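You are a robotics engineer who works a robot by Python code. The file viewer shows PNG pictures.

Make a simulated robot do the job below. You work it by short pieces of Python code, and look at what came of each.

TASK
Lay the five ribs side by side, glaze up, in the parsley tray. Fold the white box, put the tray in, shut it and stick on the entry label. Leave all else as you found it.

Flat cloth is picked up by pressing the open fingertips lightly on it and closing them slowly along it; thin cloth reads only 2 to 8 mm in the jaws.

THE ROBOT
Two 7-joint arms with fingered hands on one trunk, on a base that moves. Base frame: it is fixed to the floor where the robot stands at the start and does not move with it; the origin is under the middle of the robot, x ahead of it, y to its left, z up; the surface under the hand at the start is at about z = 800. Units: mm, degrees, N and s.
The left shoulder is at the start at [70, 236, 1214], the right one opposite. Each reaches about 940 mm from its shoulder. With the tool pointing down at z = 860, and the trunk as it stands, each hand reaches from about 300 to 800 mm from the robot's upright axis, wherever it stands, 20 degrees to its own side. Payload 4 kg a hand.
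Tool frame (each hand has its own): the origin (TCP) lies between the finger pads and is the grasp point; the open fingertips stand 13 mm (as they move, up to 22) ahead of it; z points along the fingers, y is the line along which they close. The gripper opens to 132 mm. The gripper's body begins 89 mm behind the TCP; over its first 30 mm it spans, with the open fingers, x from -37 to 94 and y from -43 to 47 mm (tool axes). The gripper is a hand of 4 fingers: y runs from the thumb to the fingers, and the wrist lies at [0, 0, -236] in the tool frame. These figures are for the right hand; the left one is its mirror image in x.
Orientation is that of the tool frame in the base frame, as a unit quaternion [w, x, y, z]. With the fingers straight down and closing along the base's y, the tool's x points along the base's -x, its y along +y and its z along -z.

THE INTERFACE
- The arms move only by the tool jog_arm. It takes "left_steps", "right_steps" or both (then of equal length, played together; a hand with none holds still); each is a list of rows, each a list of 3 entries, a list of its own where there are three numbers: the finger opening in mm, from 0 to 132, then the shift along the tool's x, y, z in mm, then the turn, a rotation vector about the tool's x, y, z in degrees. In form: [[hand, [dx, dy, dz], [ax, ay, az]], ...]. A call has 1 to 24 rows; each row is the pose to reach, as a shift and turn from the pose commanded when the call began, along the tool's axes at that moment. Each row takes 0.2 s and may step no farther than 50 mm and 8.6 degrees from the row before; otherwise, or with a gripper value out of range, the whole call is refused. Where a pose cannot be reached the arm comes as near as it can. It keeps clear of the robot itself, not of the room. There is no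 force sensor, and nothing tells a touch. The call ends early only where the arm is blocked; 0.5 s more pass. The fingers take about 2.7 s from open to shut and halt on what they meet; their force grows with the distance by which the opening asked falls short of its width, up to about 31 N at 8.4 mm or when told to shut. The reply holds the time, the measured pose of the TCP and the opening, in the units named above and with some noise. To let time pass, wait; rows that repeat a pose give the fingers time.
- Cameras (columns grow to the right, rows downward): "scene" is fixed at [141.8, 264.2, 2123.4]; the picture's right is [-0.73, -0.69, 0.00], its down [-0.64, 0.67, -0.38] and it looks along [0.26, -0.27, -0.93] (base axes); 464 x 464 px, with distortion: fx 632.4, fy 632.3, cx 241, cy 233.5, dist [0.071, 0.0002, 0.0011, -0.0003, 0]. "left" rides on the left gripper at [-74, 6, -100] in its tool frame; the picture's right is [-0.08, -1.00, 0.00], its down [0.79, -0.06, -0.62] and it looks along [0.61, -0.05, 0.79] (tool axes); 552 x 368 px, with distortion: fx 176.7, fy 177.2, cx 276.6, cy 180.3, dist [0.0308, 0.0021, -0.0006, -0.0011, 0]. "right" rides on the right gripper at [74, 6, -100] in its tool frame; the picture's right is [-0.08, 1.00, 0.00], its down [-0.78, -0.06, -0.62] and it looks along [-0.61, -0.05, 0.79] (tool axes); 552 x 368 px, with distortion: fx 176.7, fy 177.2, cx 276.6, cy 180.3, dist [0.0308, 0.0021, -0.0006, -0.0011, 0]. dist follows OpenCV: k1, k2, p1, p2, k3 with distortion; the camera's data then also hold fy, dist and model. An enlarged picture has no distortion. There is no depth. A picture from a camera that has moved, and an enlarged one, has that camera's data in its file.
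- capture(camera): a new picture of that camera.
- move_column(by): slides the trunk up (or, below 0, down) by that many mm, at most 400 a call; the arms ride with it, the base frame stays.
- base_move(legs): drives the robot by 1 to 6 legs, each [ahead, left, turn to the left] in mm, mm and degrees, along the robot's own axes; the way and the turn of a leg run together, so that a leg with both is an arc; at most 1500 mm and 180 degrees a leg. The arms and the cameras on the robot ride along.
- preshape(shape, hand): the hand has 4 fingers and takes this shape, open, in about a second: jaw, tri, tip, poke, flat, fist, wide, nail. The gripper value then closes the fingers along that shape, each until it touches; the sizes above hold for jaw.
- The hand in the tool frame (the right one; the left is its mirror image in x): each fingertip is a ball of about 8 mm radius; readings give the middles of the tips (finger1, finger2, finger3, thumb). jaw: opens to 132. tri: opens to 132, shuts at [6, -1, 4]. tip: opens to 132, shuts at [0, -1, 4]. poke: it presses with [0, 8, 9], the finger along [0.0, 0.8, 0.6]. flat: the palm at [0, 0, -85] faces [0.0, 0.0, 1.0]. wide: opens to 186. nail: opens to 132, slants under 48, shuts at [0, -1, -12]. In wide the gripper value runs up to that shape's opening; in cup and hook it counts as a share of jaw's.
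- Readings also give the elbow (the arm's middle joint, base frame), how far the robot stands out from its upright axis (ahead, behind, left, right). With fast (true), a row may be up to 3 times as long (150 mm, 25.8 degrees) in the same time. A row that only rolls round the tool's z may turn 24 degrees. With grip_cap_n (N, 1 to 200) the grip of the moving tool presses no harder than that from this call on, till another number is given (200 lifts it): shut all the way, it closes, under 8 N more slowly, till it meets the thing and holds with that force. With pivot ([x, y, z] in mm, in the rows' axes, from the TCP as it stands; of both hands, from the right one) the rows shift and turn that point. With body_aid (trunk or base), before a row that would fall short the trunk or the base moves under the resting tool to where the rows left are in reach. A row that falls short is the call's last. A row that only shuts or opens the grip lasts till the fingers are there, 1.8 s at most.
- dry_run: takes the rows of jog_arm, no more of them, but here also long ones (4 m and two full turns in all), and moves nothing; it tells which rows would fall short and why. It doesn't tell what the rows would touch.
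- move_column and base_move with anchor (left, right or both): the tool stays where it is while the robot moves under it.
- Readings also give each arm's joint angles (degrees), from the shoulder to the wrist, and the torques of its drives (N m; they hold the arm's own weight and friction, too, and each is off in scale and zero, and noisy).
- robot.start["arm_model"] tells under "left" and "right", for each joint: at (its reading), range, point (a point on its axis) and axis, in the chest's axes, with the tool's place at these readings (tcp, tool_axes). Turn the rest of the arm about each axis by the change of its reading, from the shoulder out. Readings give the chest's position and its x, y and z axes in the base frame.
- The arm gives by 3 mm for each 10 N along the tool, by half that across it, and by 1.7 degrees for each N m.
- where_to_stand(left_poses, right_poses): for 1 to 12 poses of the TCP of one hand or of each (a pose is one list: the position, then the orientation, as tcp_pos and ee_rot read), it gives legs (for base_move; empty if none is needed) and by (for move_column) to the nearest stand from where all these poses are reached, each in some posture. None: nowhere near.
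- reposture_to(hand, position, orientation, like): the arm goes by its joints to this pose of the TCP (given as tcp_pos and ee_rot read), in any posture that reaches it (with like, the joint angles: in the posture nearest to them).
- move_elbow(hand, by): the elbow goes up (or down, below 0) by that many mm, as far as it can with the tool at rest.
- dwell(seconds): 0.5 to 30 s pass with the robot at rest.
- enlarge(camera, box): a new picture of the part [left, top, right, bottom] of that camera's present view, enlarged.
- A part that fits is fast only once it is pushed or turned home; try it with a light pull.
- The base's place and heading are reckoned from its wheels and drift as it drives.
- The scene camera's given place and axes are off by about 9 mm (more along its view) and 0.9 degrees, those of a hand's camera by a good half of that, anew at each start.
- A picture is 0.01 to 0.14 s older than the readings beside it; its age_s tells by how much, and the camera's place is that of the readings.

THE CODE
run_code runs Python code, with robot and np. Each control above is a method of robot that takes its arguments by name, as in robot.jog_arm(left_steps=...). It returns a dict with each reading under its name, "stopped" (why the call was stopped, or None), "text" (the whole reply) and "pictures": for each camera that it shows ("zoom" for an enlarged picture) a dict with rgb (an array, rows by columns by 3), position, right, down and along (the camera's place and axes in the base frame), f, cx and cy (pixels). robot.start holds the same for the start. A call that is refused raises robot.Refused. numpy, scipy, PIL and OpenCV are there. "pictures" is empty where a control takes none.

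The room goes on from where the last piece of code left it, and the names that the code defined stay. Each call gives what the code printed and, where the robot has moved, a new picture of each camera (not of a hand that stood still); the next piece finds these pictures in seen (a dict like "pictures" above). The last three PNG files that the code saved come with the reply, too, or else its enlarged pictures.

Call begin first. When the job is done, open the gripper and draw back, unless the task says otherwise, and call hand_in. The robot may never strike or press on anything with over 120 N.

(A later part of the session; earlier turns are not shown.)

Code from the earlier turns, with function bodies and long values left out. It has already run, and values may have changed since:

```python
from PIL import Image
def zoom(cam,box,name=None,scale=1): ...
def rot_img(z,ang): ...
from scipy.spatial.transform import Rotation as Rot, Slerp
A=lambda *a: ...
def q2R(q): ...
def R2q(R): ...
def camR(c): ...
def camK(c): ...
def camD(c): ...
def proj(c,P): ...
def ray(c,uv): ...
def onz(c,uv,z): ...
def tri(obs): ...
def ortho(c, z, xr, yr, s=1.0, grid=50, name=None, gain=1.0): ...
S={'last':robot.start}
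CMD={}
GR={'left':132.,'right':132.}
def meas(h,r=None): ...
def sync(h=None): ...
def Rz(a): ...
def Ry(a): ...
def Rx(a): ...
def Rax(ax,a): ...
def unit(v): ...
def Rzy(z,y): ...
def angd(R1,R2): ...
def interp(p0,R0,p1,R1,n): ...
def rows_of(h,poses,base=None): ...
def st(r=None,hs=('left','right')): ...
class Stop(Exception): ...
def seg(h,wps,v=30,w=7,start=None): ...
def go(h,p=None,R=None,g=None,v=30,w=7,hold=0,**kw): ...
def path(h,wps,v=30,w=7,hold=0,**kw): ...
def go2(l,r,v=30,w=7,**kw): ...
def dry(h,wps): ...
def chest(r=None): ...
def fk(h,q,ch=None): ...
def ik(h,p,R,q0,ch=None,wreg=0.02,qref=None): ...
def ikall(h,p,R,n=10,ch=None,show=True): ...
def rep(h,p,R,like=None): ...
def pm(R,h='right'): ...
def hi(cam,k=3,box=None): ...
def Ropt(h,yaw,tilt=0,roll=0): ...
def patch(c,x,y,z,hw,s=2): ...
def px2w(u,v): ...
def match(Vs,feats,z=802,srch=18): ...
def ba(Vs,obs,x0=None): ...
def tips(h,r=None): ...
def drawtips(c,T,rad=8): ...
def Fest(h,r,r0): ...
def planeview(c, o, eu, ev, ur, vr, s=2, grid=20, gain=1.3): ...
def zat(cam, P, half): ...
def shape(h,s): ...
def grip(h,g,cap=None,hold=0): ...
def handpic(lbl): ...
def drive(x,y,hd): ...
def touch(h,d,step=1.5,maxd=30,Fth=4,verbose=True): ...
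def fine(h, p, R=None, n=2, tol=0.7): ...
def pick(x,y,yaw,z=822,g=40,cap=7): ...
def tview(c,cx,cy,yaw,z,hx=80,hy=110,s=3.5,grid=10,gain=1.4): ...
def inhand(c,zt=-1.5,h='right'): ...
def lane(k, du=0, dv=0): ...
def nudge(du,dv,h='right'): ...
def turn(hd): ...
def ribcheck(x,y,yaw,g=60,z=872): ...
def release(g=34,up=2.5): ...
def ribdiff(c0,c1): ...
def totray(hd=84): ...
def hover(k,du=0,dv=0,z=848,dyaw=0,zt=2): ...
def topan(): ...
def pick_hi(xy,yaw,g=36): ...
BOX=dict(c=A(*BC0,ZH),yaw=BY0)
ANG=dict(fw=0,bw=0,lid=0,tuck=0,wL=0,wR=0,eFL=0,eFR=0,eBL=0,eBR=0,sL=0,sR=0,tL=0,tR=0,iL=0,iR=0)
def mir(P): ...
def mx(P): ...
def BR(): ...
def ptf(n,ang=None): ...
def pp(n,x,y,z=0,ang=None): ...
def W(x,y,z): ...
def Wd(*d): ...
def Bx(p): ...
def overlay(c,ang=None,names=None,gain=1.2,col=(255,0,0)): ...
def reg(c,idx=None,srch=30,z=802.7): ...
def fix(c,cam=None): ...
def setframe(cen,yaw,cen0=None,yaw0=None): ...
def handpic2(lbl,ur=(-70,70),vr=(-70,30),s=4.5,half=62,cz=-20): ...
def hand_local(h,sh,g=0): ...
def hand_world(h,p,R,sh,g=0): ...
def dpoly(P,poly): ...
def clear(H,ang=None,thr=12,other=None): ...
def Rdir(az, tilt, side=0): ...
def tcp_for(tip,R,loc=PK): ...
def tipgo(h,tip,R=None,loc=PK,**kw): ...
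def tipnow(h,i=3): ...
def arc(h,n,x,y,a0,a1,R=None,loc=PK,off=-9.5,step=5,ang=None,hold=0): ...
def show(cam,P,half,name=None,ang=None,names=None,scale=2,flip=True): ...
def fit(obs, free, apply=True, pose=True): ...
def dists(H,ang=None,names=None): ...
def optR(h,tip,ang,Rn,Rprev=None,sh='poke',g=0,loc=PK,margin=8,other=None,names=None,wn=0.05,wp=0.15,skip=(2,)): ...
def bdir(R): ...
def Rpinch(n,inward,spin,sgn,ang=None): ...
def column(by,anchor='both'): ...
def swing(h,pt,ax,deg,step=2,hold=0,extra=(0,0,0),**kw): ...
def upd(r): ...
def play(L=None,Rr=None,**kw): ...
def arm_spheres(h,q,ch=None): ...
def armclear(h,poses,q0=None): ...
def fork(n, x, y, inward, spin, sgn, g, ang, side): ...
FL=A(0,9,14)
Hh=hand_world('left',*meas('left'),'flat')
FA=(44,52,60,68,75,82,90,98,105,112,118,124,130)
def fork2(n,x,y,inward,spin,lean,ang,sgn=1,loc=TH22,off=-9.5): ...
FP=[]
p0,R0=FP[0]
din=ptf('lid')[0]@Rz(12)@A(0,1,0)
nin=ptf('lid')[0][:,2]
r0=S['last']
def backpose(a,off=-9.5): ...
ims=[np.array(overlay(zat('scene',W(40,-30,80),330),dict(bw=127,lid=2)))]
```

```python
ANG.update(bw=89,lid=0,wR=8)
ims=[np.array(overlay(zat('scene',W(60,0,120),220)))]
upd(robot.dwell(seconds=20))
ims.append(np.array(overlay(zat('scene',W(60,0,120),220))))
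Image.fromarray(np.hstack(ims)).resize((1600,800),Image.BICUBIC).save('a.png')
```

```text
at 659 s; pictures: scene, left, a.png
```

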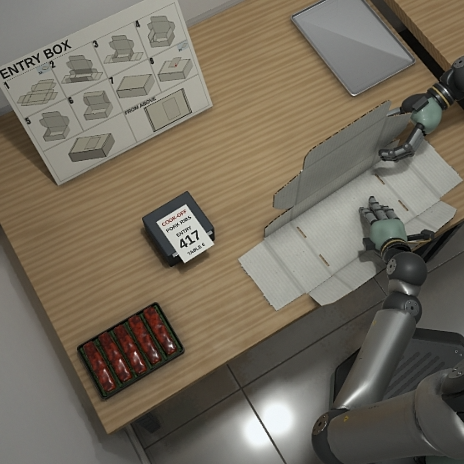

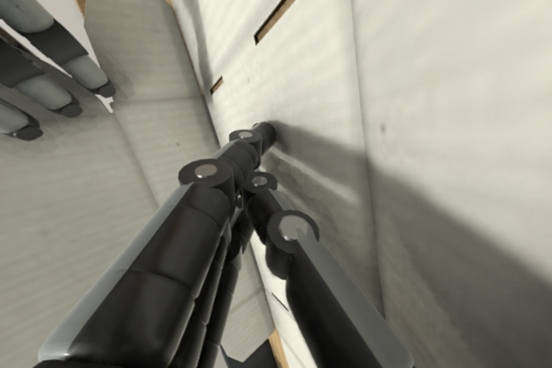

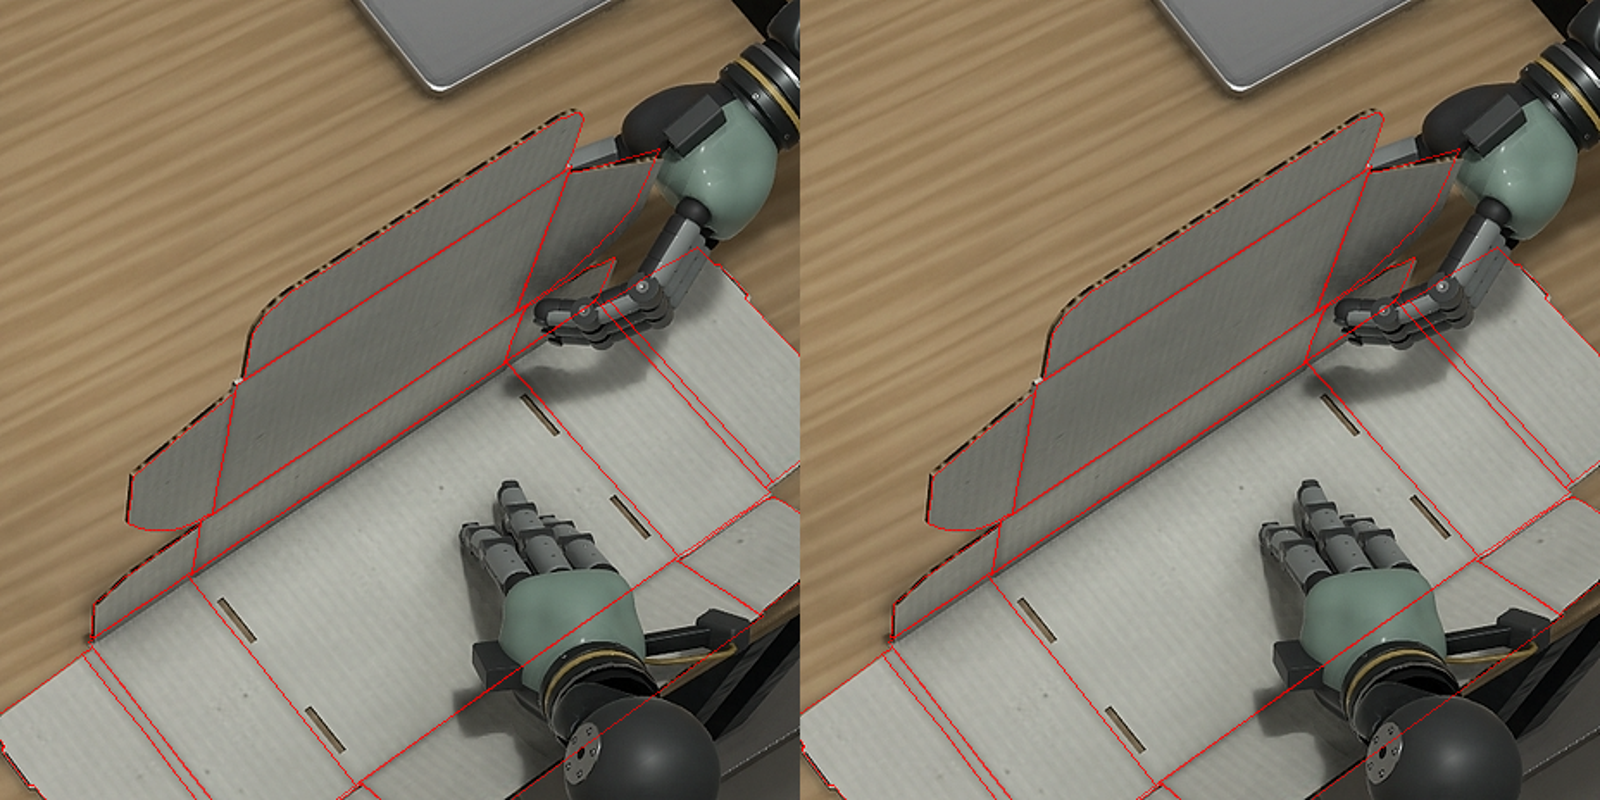

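```python
ANG.update(bw=88.5,lid=0.5,wR=7)
def earplan(h,n,r=59,z=30,elev=45,lean=10,angs=(0,15,30,45,60,75,90,105,118,128),other=None,turn=0,verbose=True):
    sx=1 if n[1]=='B' else -1; sy=1 if n[2]=='L' else -1
    out=[]
    for a in angs:
        tip=pp(n,sx*(78.5+z),sy*(118.5+r),-9.5,{n:a})
        e=np.radians(elev);zt=A(0,-sy*np.cos(e),-np.sin(e));R=Rz(BOX['yaw'])@Rz(sx*sy*turn*a/128)@Rzy(zt,(-sx,0,0))@Rx(lean)
        out.append((tcp_for(tip,R),R))
        if verbose: print(a,Bx(tip),clear(hand_world(h,*out[-1],'poke'),{n:a},other=other,thr=6))
    return out
EP=earplan('right','eBR',other=Hh)
print('\n'.join(armclear('right',EP[::3])))
```

```text
0 [  88.78 -177.5    30.84] eBR/ftip:-0 eBR/ttip:0 hands finger-ftip:125
15 [  73.19 -177.95   31.25] eBR/ftip:2 eBR/ttip:0 hands finger-ftip:118
30 [  58.02 -174.35   31.65] eBR/ftip:3 eBR/ttip:0 hands finger-ftip:110
45 [  44.3  -166.94   32.01] eBR/ftip:4 eBR/ttip:0 hands finger-ftip:99
60 [  32.96 -156.23   32.3 ] eBR/ftip:5 eBR/ttip:0 hands ttip-ftip:87
75 [  24.77 -142.95   32.52] eBR/ttip:0 hands ttip-ftip:72
90 [  20.31 -128.     32.63] eBR/ttip:0 hands ttip-ftip:57
105 [  19.86 -112.41   32.65] eBR/ttip:0 eBR/thumb:6 hands ttip-ftip:45
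118 [ 22.75 -99.19  32.57] eBR/ttip:0 eBR/thumb:2 hands ttip-ftip:38
128 [ 26.96 -89.66  32.46] eBR/ttip:-1 eBR/thumb:-1 hands finger-finger:36
q=[  78.   52. -120.   87.  -13.   23.  -43.] e=0 m=27 skewer=54 table2=107 box/table=118
q=[  78.   56. -121.   96.  -12.   17.  -44.] e=0 m=26 skewer=71 table2=111 box/table=120
q=[  77.   55. -121.  102.  -11.   10.  -42.] e=0 m=26 skewer=95 table2=134 box/table=98
q=[  76.   50. -119.  101.  -11.    6.  -39.] e=0 m=28 skewer=104 table2=161 box/table=64
at 659 s; pictures: none, as the robot has not moved
```

```python
EP=earplan('right','eBR',other=Hh,lean=22,turn=15)
p,R=CMD['right'];go('right',p-ptf('lid')[0]@Rz(27)@A(0,1,0)*75,v=10)
go('right',CMD['right'][0]+Wd(0,-10,0),EP[0][1])
shape('right','poke');upd(robot.dwell(seconds=1));print(S['last']['right_fingertips']);st(hs=['right'])
p0,R0=EP[0]
go('right',p0+Wd(6,-32,8),R0,v=15,hold=1)
c2=show('right',W(80,-180,35),80,'a.png')
```

```text
0 [  88.78 -177.5    30.84] eBR/ftip:2 eBR/ttip:0 hands finger-ftip:113
15 [  73.19 -177.95   31.25] eBR/ftip:2 eBR/ttip:0 hands finger-ftip:108
30 [  58.02 -174.35   31.65] eBR/ftip:3 eBR/ttip:0 hands finger-ftip:100
45 [  44.3  -166.94   32.01] eBR/ftip:3 eBR/ttip:0 hands finger-ftip:89
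60 [  32.96 -156.23   32.3 ] eBR/ftip:3 eBR/ttip:0 hands finger-ftip:77
75 [  24.77 -142.95   32.52] eBR/ftip:4 eBR/ttip:0 hands finger-ftip:63
90 [  20.31 -128.     32.63] eBR/ttip:0 hands finger-finger:49
105 [  19.86 -112.41   32.65] eBR/ttip:0 hands finger-finger:34
118 [ 22.75 -99.19  32.57] eBR/ttip:0 hands finger-finger:21
128 [ 26.96 -89.66  32.46] eBR/ttip:0 hands finger-finger:12
[[23.2, 11.3, -33.3], [-0.4, 11.2, -33.1], [-22.9, 10.3, -32.1], [-0.5, -1.4, 4.2]]
r: p=[ 376.8 -543.9  932.6] err=[-2.97  0.33 -0.01] aerr=0.3 z=[ 0.49  0.58 -0.65] y=[-0.86  0.44 -0.26] open=0.0 q=[  88.   69. -120.  110.  -14.    6.  -42.] elb=[   7. -838. 1284.]
t 665.1 base [-132.9, -263.9, -8.1] chest z 1306.0 stopped None
at 667 s; pictures: scene, right, a.png
```

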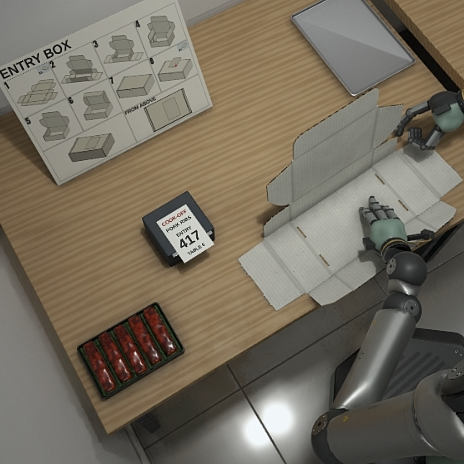

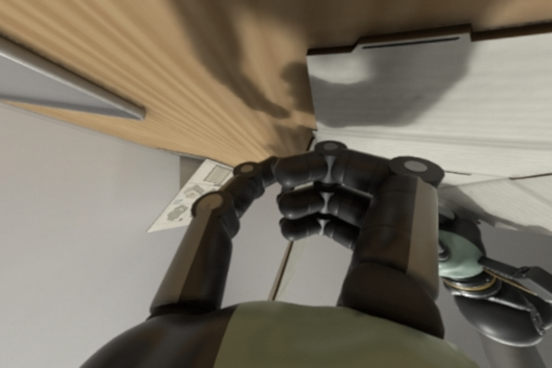

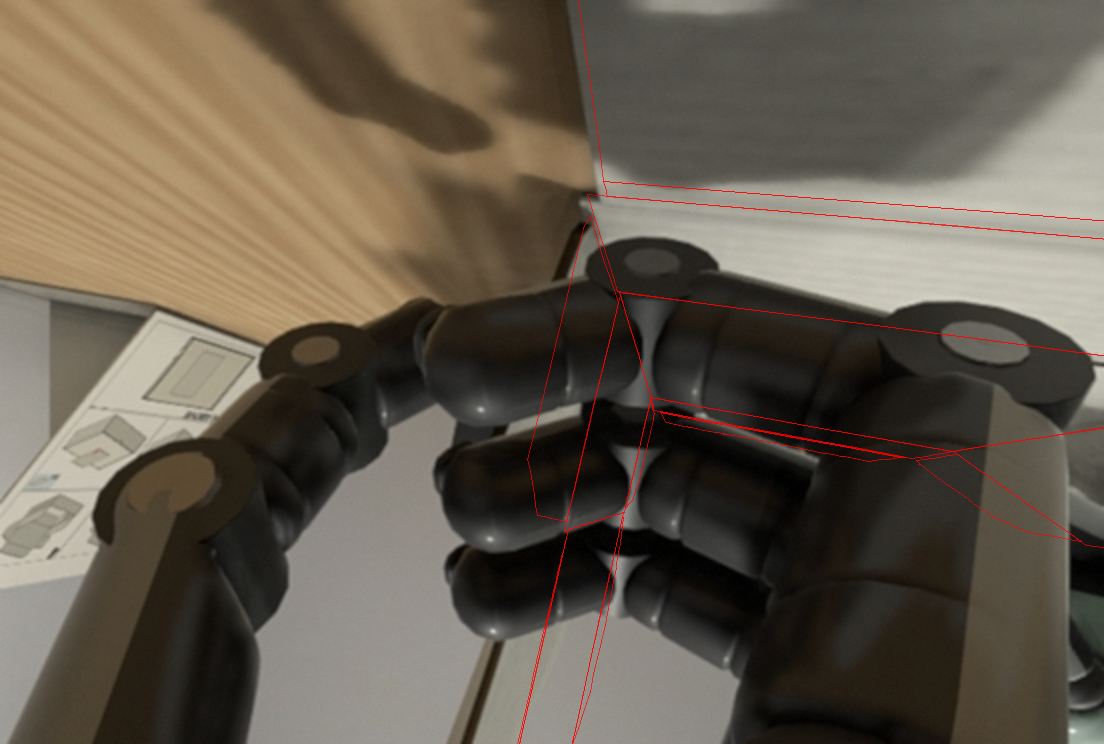

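```python
c=show('scene',W(60,0,100),240,'a.png');print(Bx(tipnow('right')))
```

```text
[  97.67 -211.74   40.1 ]
at 667 s; pictures: a.png
```

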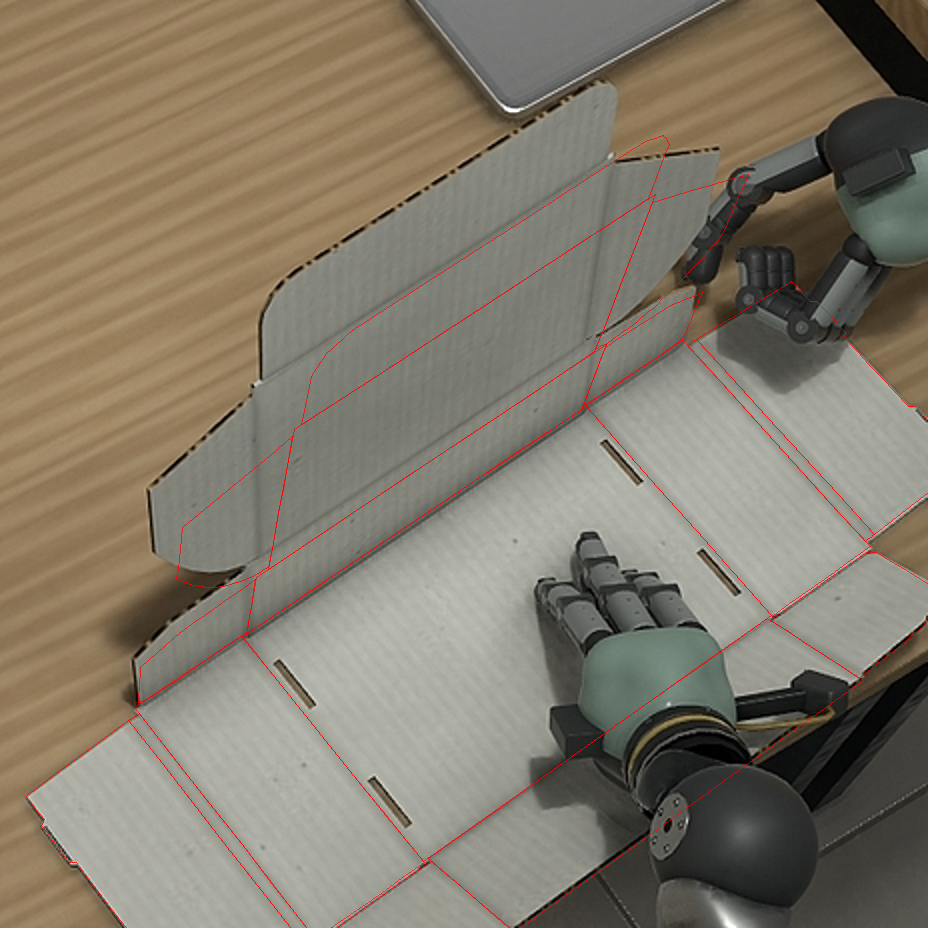

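```python
fit([(c,'bw',(150,118.5,0),(243,570)),(c,'eBL',(132,192,0),(135,660)),(c,'lid',(302,110.5,0),(255,384)),(c,'lid',(302,-110.5,0),(611,155)),(c,'wR',(273.5,-173.5,0),(718,149))],['bw','lid','wR'],pose=False)
EP=earplan('right','eBR',other=Hh,lean=22,turn=10,angs=(0,12,24,36,48,60,72,84,96,108,118,126,132),verbose=False)
p0,R0=EP[0];go('right',p0+Wd(4,-2,0),R0,v=6)
for k,(p,R) in enumerate(EP):
    go('right',p,R,v=8)
    if k==5: c=show('scene',W(40,-110,40),130,'a.png',dict(eBR=60))
print(Bx(tipnow('right')))
c=show('scene',W(40,-110,40),130,'b.png',dict(eBR=132))
for p,R in EP[-2:4:-1]: go('right',p,R,v=8)
c=show('scene',W(40,-110,40),130,'c.png',dict(eBR=92))
```

```text
box [ 339.16 -339.32] -10.62 {'bw': np.float64(82.8), 'lid': np.float64(-2.9), 'wR': np.float64(13.2)} res [2.7 0.2 0.9 1.4 1.5]
[ 33.47 -88.83  39.14]
at 687 s; pictures: scene, right, a.png, b.png, c.png
```

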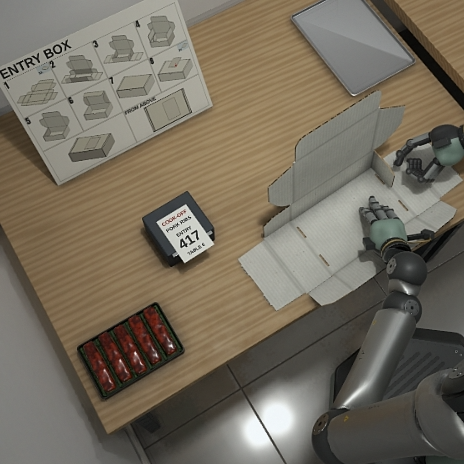

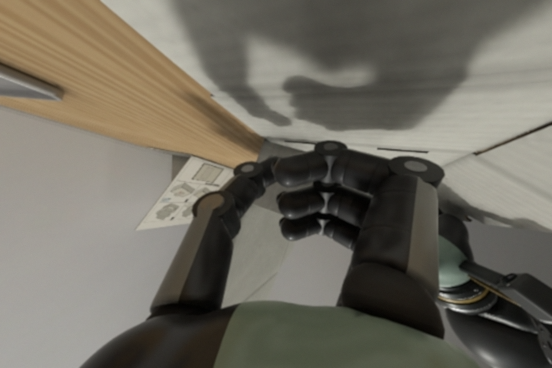

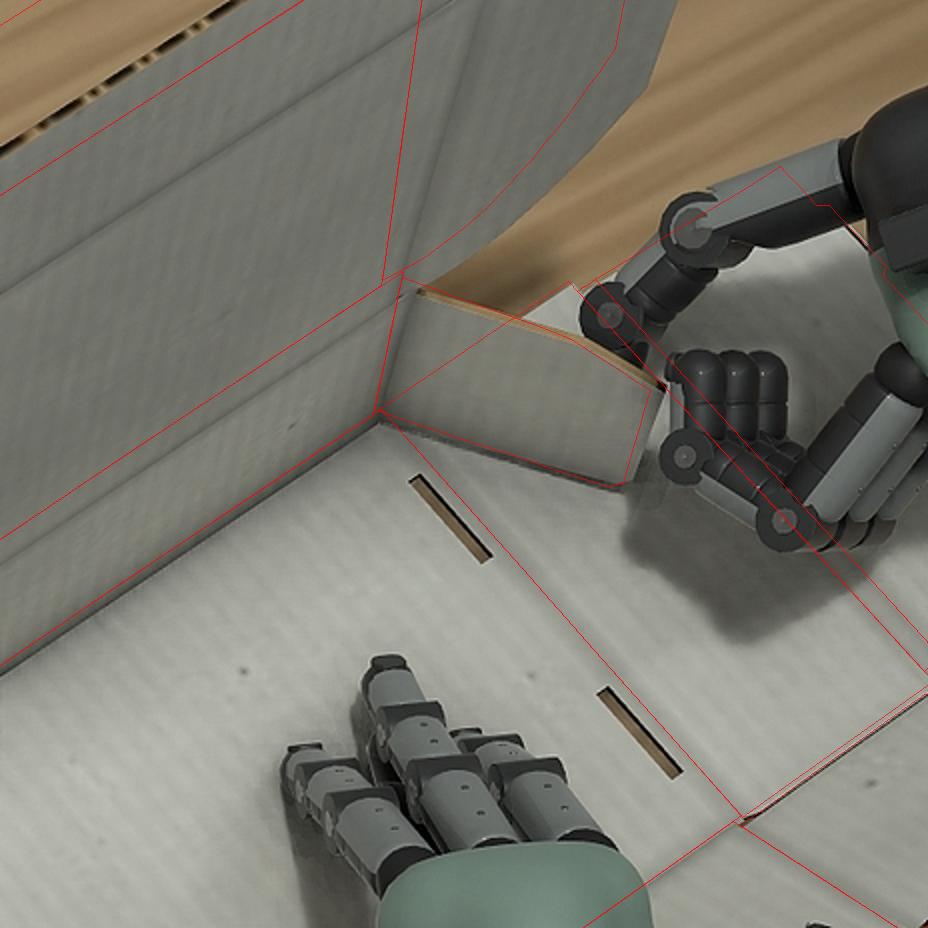

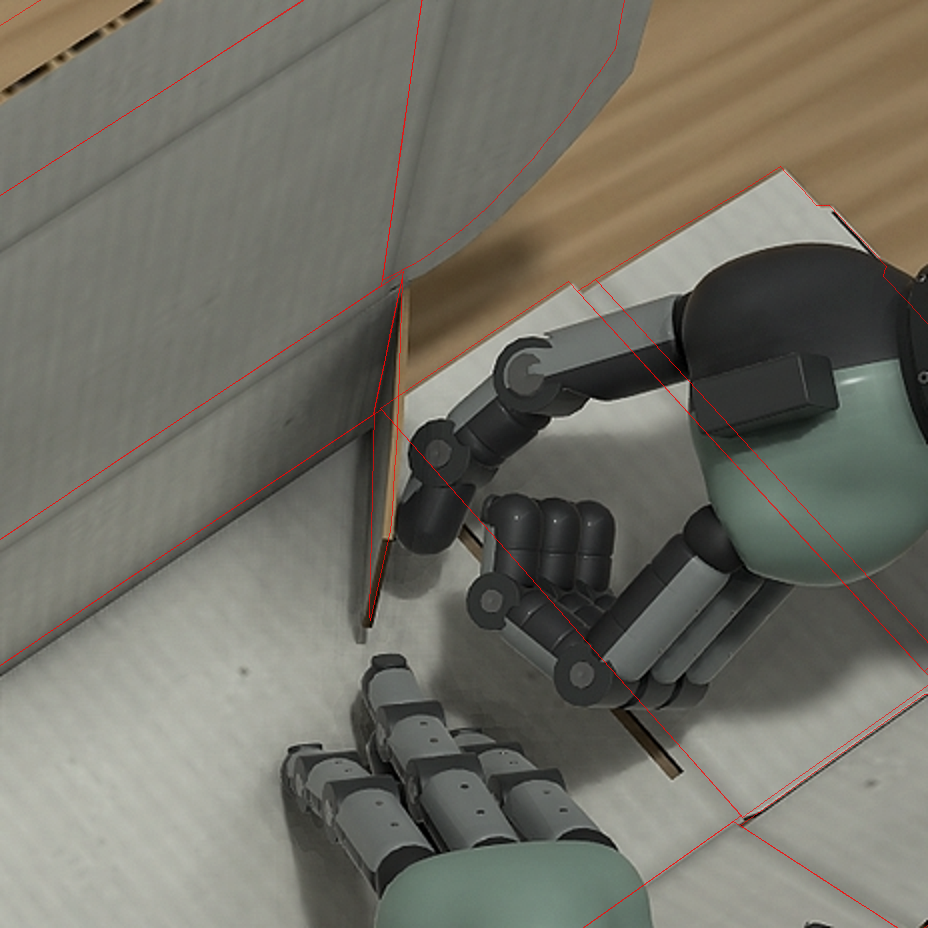

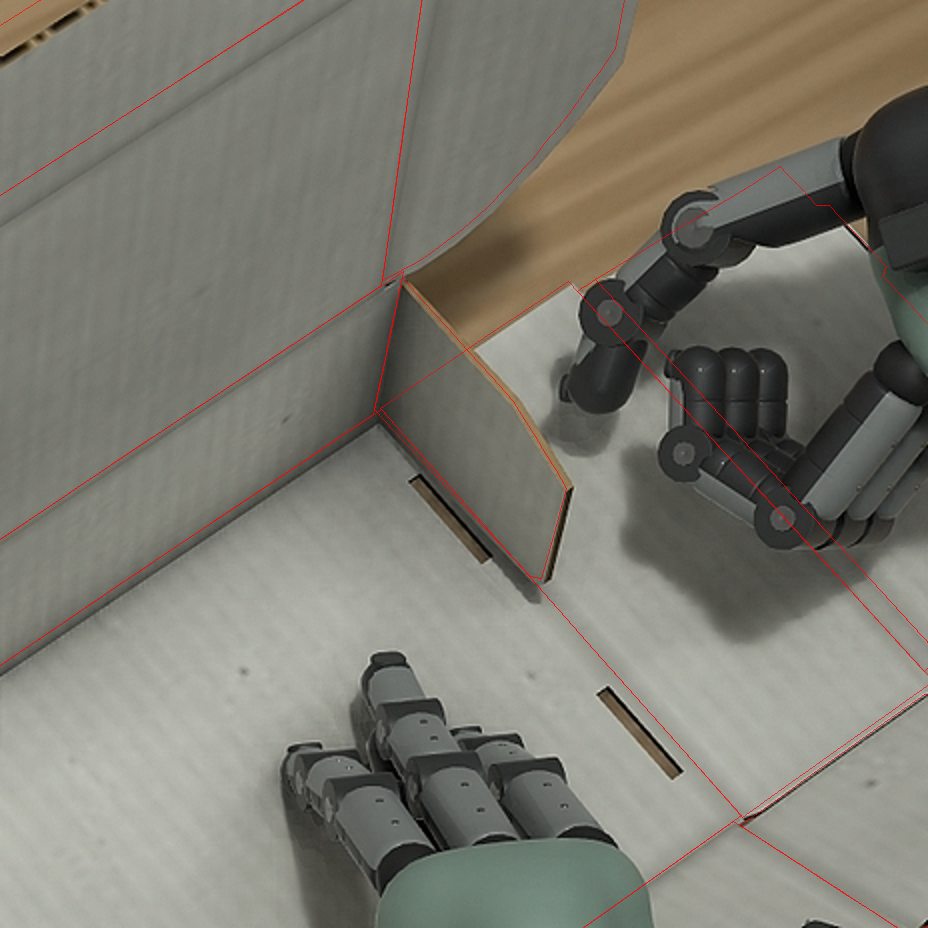

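```python
ANG['eBR']=92
c=show('scene',W(60,0,100),240,'a.png')
c2=show('right',W(78,-120,70),110,'b.png')
```

```text
at 687 s; pictures: a.png, b.png
```

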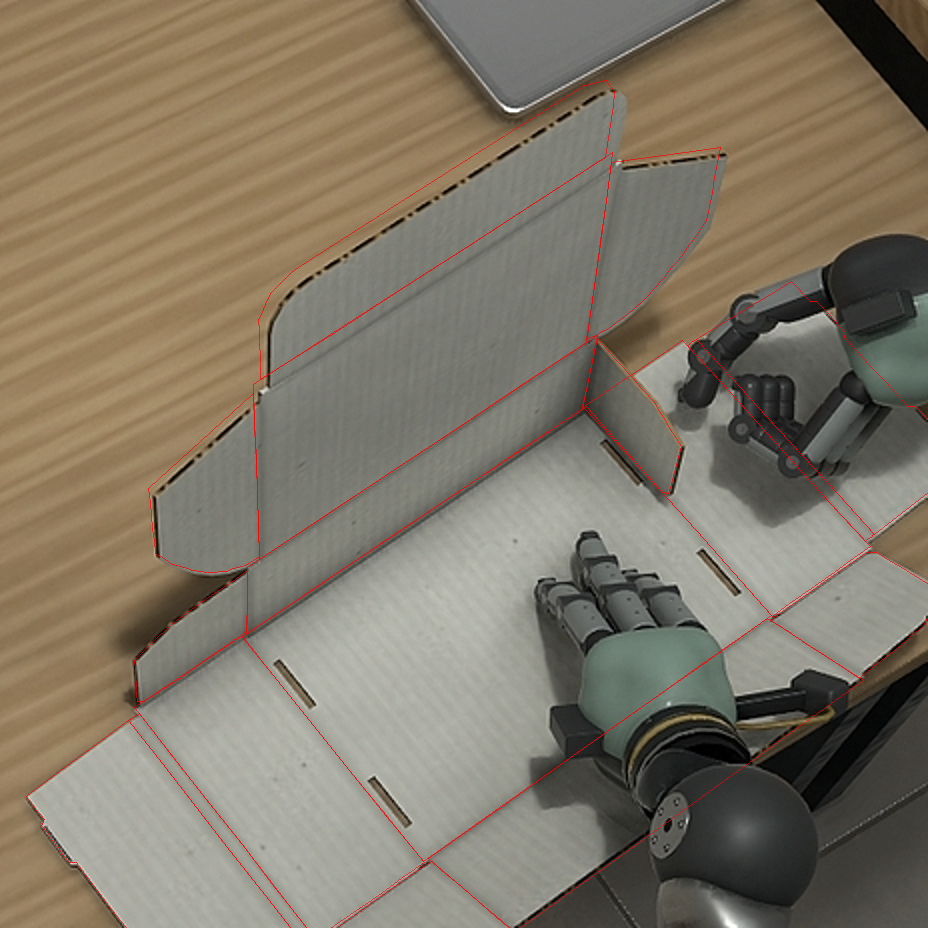

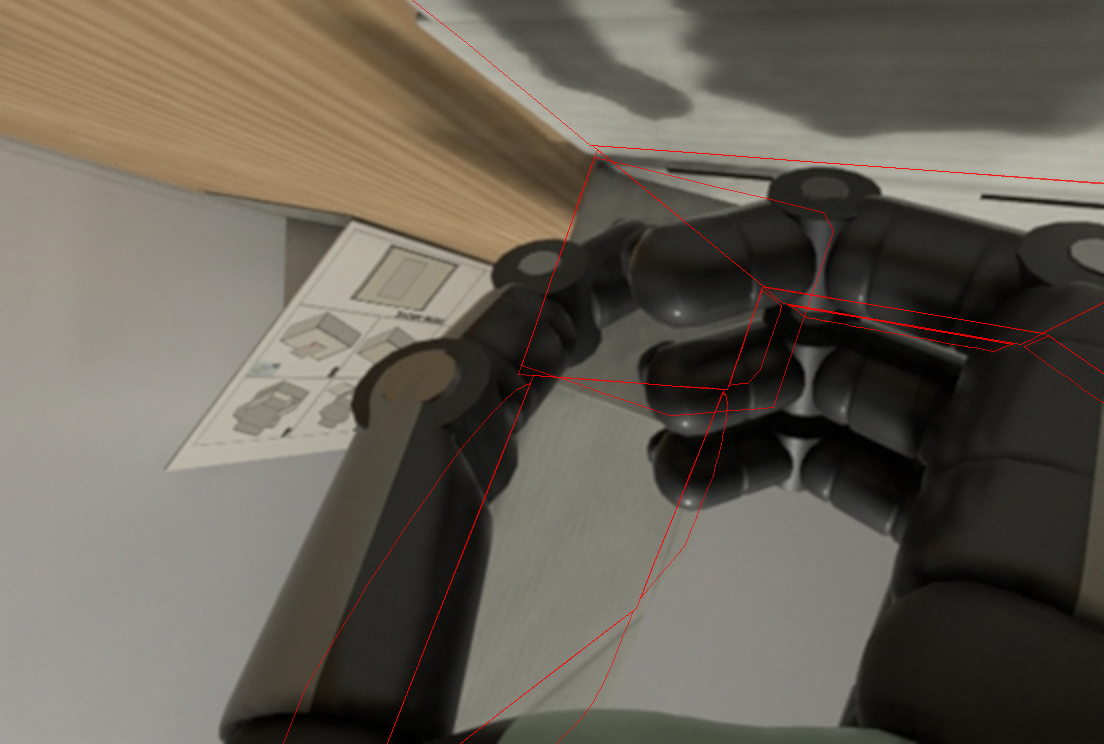

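```python
ANG.update(bw=84.5,lid=-3,wR=11)
def holdpose(h,X,Y,az,t):
    R=Rdir(az,t);return tcp_for(W(X,Y,10),R,FL),R
for az,t,Y in ((90,30,0),(80,35,10),(70,35,10)):
    ph,Rh=holdpose('right',20,Y,az,t);Hr=hand_world('right',ph,Rh,'flat');print(az,t,clear(Hr,dict(fw=135),thr=15),armclear('right',[(ph,Rh)]))
    for a in (29,60,90,115,135):
        Rp=Rdir(-35,48);tip=pp('fw',-137,45,-9.5,dict(fw=a))
        print('   ',a,clear(hand_world('left',tcp_for(tip,Rp),Rp,'poke'),dict(fw=a),other=Hr,thr=6))
print(armclear('left',[(tcp_for(pp('fw',-137,45,-9.5,dict(fw=a)),Rp),Rp) for a in (29,90,135)]))
```

```text
90 30 base/ftip:5 base/ttip:15 table/ftip:7 ['q=[  71.   33. -102.   93.  -42.   -1.   56.] e=0 m=42 skewer=122 table2=264 box/table=25']
    29 fw/ftip:3 fw/ttip:0 hands finger-cam:105
    60 fw/ftip:4 fw/ttip:0 hands finger-cam:92
    90 fw/ttip:0 hands finger-cam:77
    115 fw/ttip:0 hands ttip-finger:59
    135 fw/ttip:0 hands ttip-finger:43
80 35 base/ftip:6 fw/finger:15 table/ftip:8 ['q=[  66.   37. -100.   98.  -35.   -7.   62.] e=0 m=46 skewer=116 table2=239 box/table=47']
    29 fw/ftip:3 fw/ttip:0 hands finger-cam:85
    60 fw/ftip:4 fw/ttip:0 hands finger-cam:73
    90 fw/ttip:0 hands finger-cam:58
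    115 fw/ttip:0 hands finger-cam:51
    135 fw/ttip:0 hands ttip-finger:36
70 35 base/ftip:6 fw/finger:14 table/ftip:8 ['q=[ 63.  38. -98. 102. -33. -17.  69.] e=0 m=42 skewer=117 table2=230 box/table=73']
    29 fw/ftip:3 fw/ttip:0 hands finger-cam:68
    60 fw/ftip:4 fw/ttip:0 hands finger-cam:55
    90 fw/ttip:0 hands finger-cam:40
    115 fw/ttip:0 hands finger-cam:34
    135 fw/ttip:0 hands ttip-finger:34
['q=[  2.  49. -74. 128.  25. -42.  23.] e=0 m=16 skewer=663 table2=526 box/table=148', 'q=[  9.  50. -69. 131.  11. -48.  36.] e=0 m=13 skewer=645 table2=528 box/table=152', 'q=[ 14.  48. -66. 125.   0. -46.  45.] e=0 m=19 skewer=630 table2=522 box/table=126']
at 687 s; pictures: none, as the robot has not moved
```

```python
go('right',CMD['right'][0]+Wd(-15,-25,25),v=10);go('right',W(-30,-150,170),Rdir(80,35))
shape('right','jaw');grip('right',60,hold=2);shape('right','flat');GR['right']=0.
go('left',CMD['left'][0]+A(0,0,22),v=6);go('left',W(-120,60,130),Rp)
shape('left','jaw');grip('left',60,hold=2);shape('left','poke');GR['left']=0.
tipgo('left',W(-185,80,70),Rp);tipgo('left',W(-180,75,14))
print(S['last']['right_fingertips'],S['last']['left_fingertips'])
ph,Rh=holdpose('right',22,10,80,35)
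go('right',ph+A(0,0,110),Rh);go('right',ph+A(0,0,14),v=15,hold=1)
print(touch('right',(0,0,-1),step=2.5,maxd=30,Fth=16,verbose=False));st()
c=show('scene',W(0,0,40),240,'a.png')
```

```text
[[23.1, 9.7, 13.2], [0.0, 34.1, 16.1], [-23.1, 2.8, 12.7], [-0.1, 23.2, -0.8]] [[-22.9, 11.2, -33.3], [0.8, 10.5, -32.7], [23.3, 11.0, -32.7], [-0.4, -0.7, 4.3]]
[ 357.2 -347.2  813.3]
l: p=[ 172.9 -228.8  809.5] err=[ 0.78 -0.41 -4.8 ] aerr=0.6 z=[ 0.52 -0.52 -0.68] y=[ 0.47 -0.48  0.74] open=0.0 q=[  2.  55. -85. 129.  37. -35.  19.] elb=[  20.  220. 1088.]
r: p=[ 357.2 -347.2  813.3] err=[-0.01  0.76  7.39] aerr=0.7 z=[ 0.21  0.55 -0.81] y=[0.28 0.76 0.58] open=126.1 q=[  72.   36. -110.   98.  -27.   -5.   64.] elb=[ 154. -724. 1206.]
t 717.6 base [-132.9, -263.9, -8.2] chest z 1313.4 stopped None
at 718 s; pictures: scene, right, left, a.png
```

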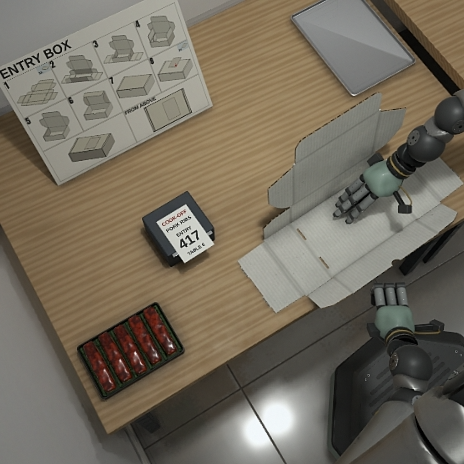

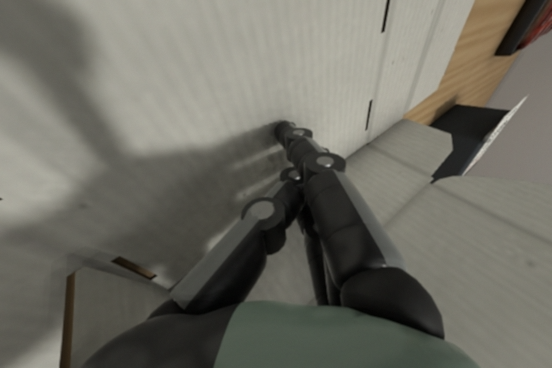

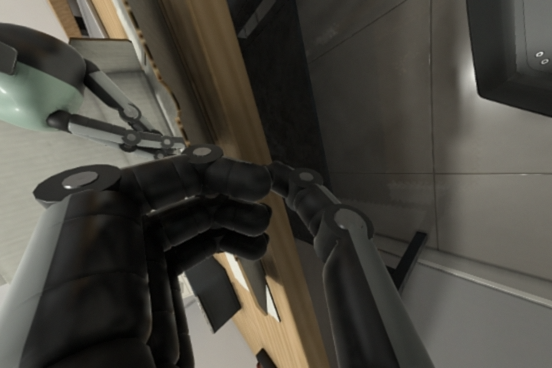

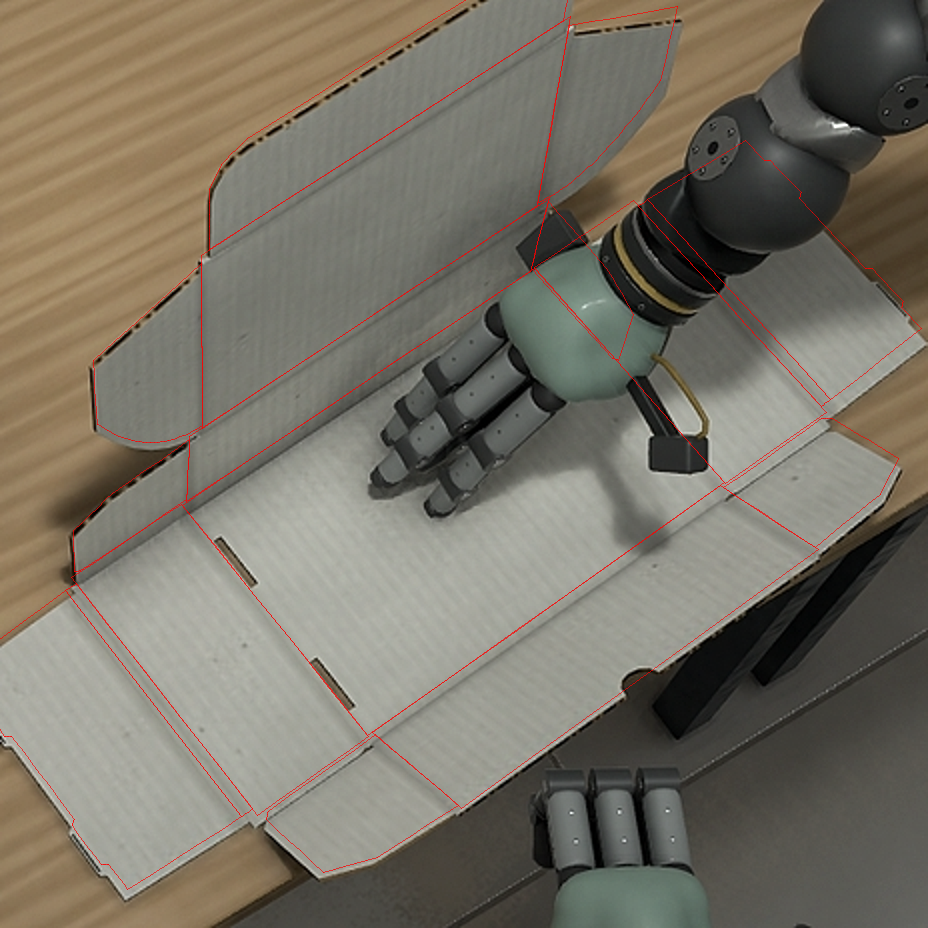

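```python
def resync(h,n=3):
    P=[];Rs=[]
    for i in range(n):
        r=upd(robot.dwell(seconds=0.5));p,R=meas(h,r);P.append(p);Rs.append(R)
    CMD[h]=(np.mean(P,0),Rot.from_matrix(Rs).mean().as_matrix())
resync('left')
fit([(c,'base',(41,115,1),(235,562)),(c,'base',(-41,115,1),(333,683)),(c,'iL',(-72,270,1),(126,898)),(c,'iR',(-72,-270,1),(928,345)),(c,'eFR',(-132,-192,1),(900,467)),(c,'eFL',(-132,192,1),(319,878))],['fw'])
def fwpose(a,off=-9.5,x=-137): return tcp_for(pp('fw',x,45,off,dict(fw=a)),Rp)
go('left',fwpose(26,-12,-160),Rp,v=10);go('left',fwpose(26,-11),v=6,hold=1);r0=S['last']
for a in (40,55,70,85,100,112,122,130,134):
    r=go('left',fwpose(a),v=6);print(a,(meas('left')[0]-CMD['left'][0]).round(1),Wd(1,0,0)@Fest('right',r,r0),Fest('right',r,r0)[2])
c=show('scene',W(0,0,40),240,'a.png',dict(fw=132))
```

```text
box [ 333.88 -334.7 ] -11.2 {'fw': np.float64(33.6)} res [0.7 0.3 0.8 0.6 0.8 0.4]
40 [-0.1 -0.7 -0.4] -0.4769476701973166 1.4980876286380385
55 [-0.7 -1.2 -1.4] 1.3099262380552088 -2.5234857531179236
70 [-2.1  0.7 -0.5] -0.7273408247586981 1.8263080346795413
85 [-2.7  0.  -1.2] 3.2005413400133156 -3.0344590993856375
100 [-2.7 -1.1 -0.3] 2.431597835304673 -0.8763517870674642
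112 [-4.  -1.1  1. ] 2.201087273848281 -1.2645086286730072
122 [-2.6  0.2  1.8] 1.5930358976639267 1.2971356361335165
130 [-3.2 -0.8  1.3] 3.361599792531469 -1.3180502734712356
134 [-2.8 -1.7  1.3] 1.819046021283157 -0.26846699857647244
at 731 s; pictures: scene, right, left, a.png
```

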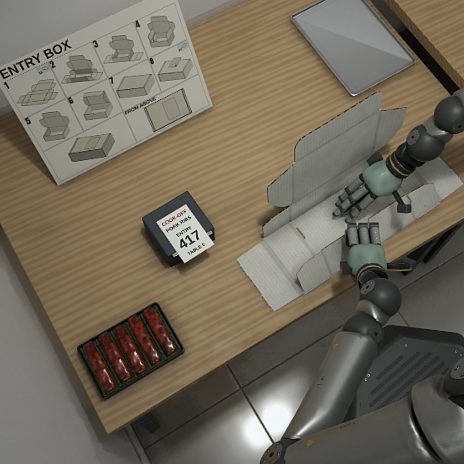

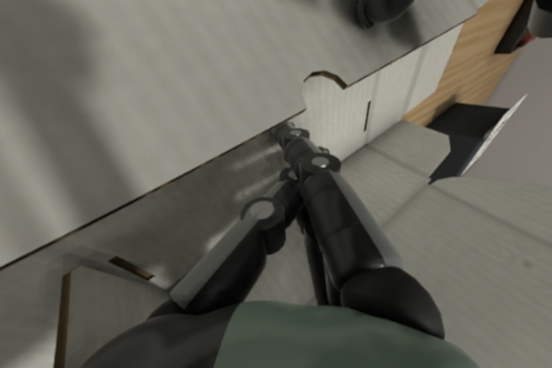

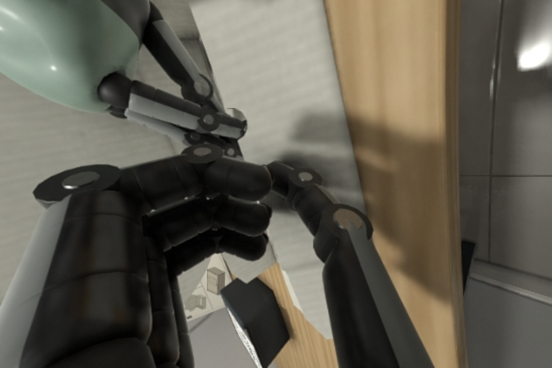

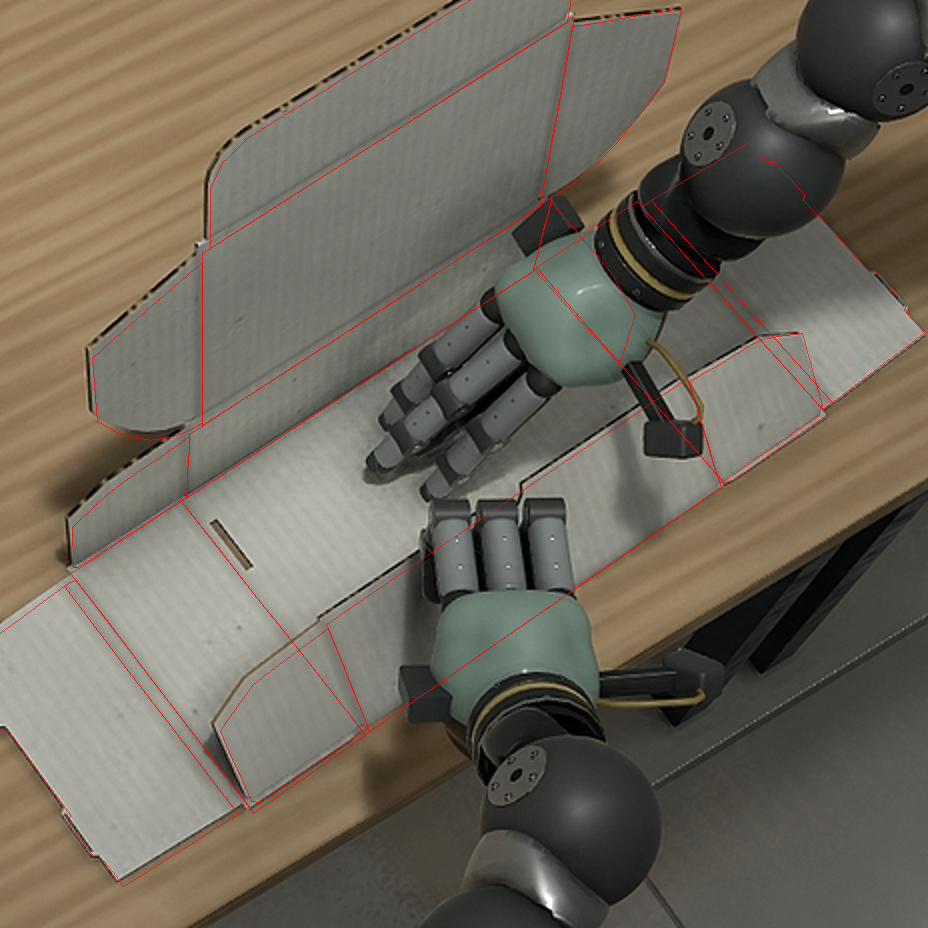

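```python
for a in (122,110,98): go('left',fwpose(a),v=6)
go('left',CMD['left'][0]+Wd(-40,10,0),v=6,hold=1)
c=show('scene',W(0,0,40),240,'a.png',dict(fw=90))
c2=show('right',W(-78,0,50),150,'b.png',dict(fw=90))
```

```text
at 737 s; pictures: scene, right, left, a.png, b.png
```

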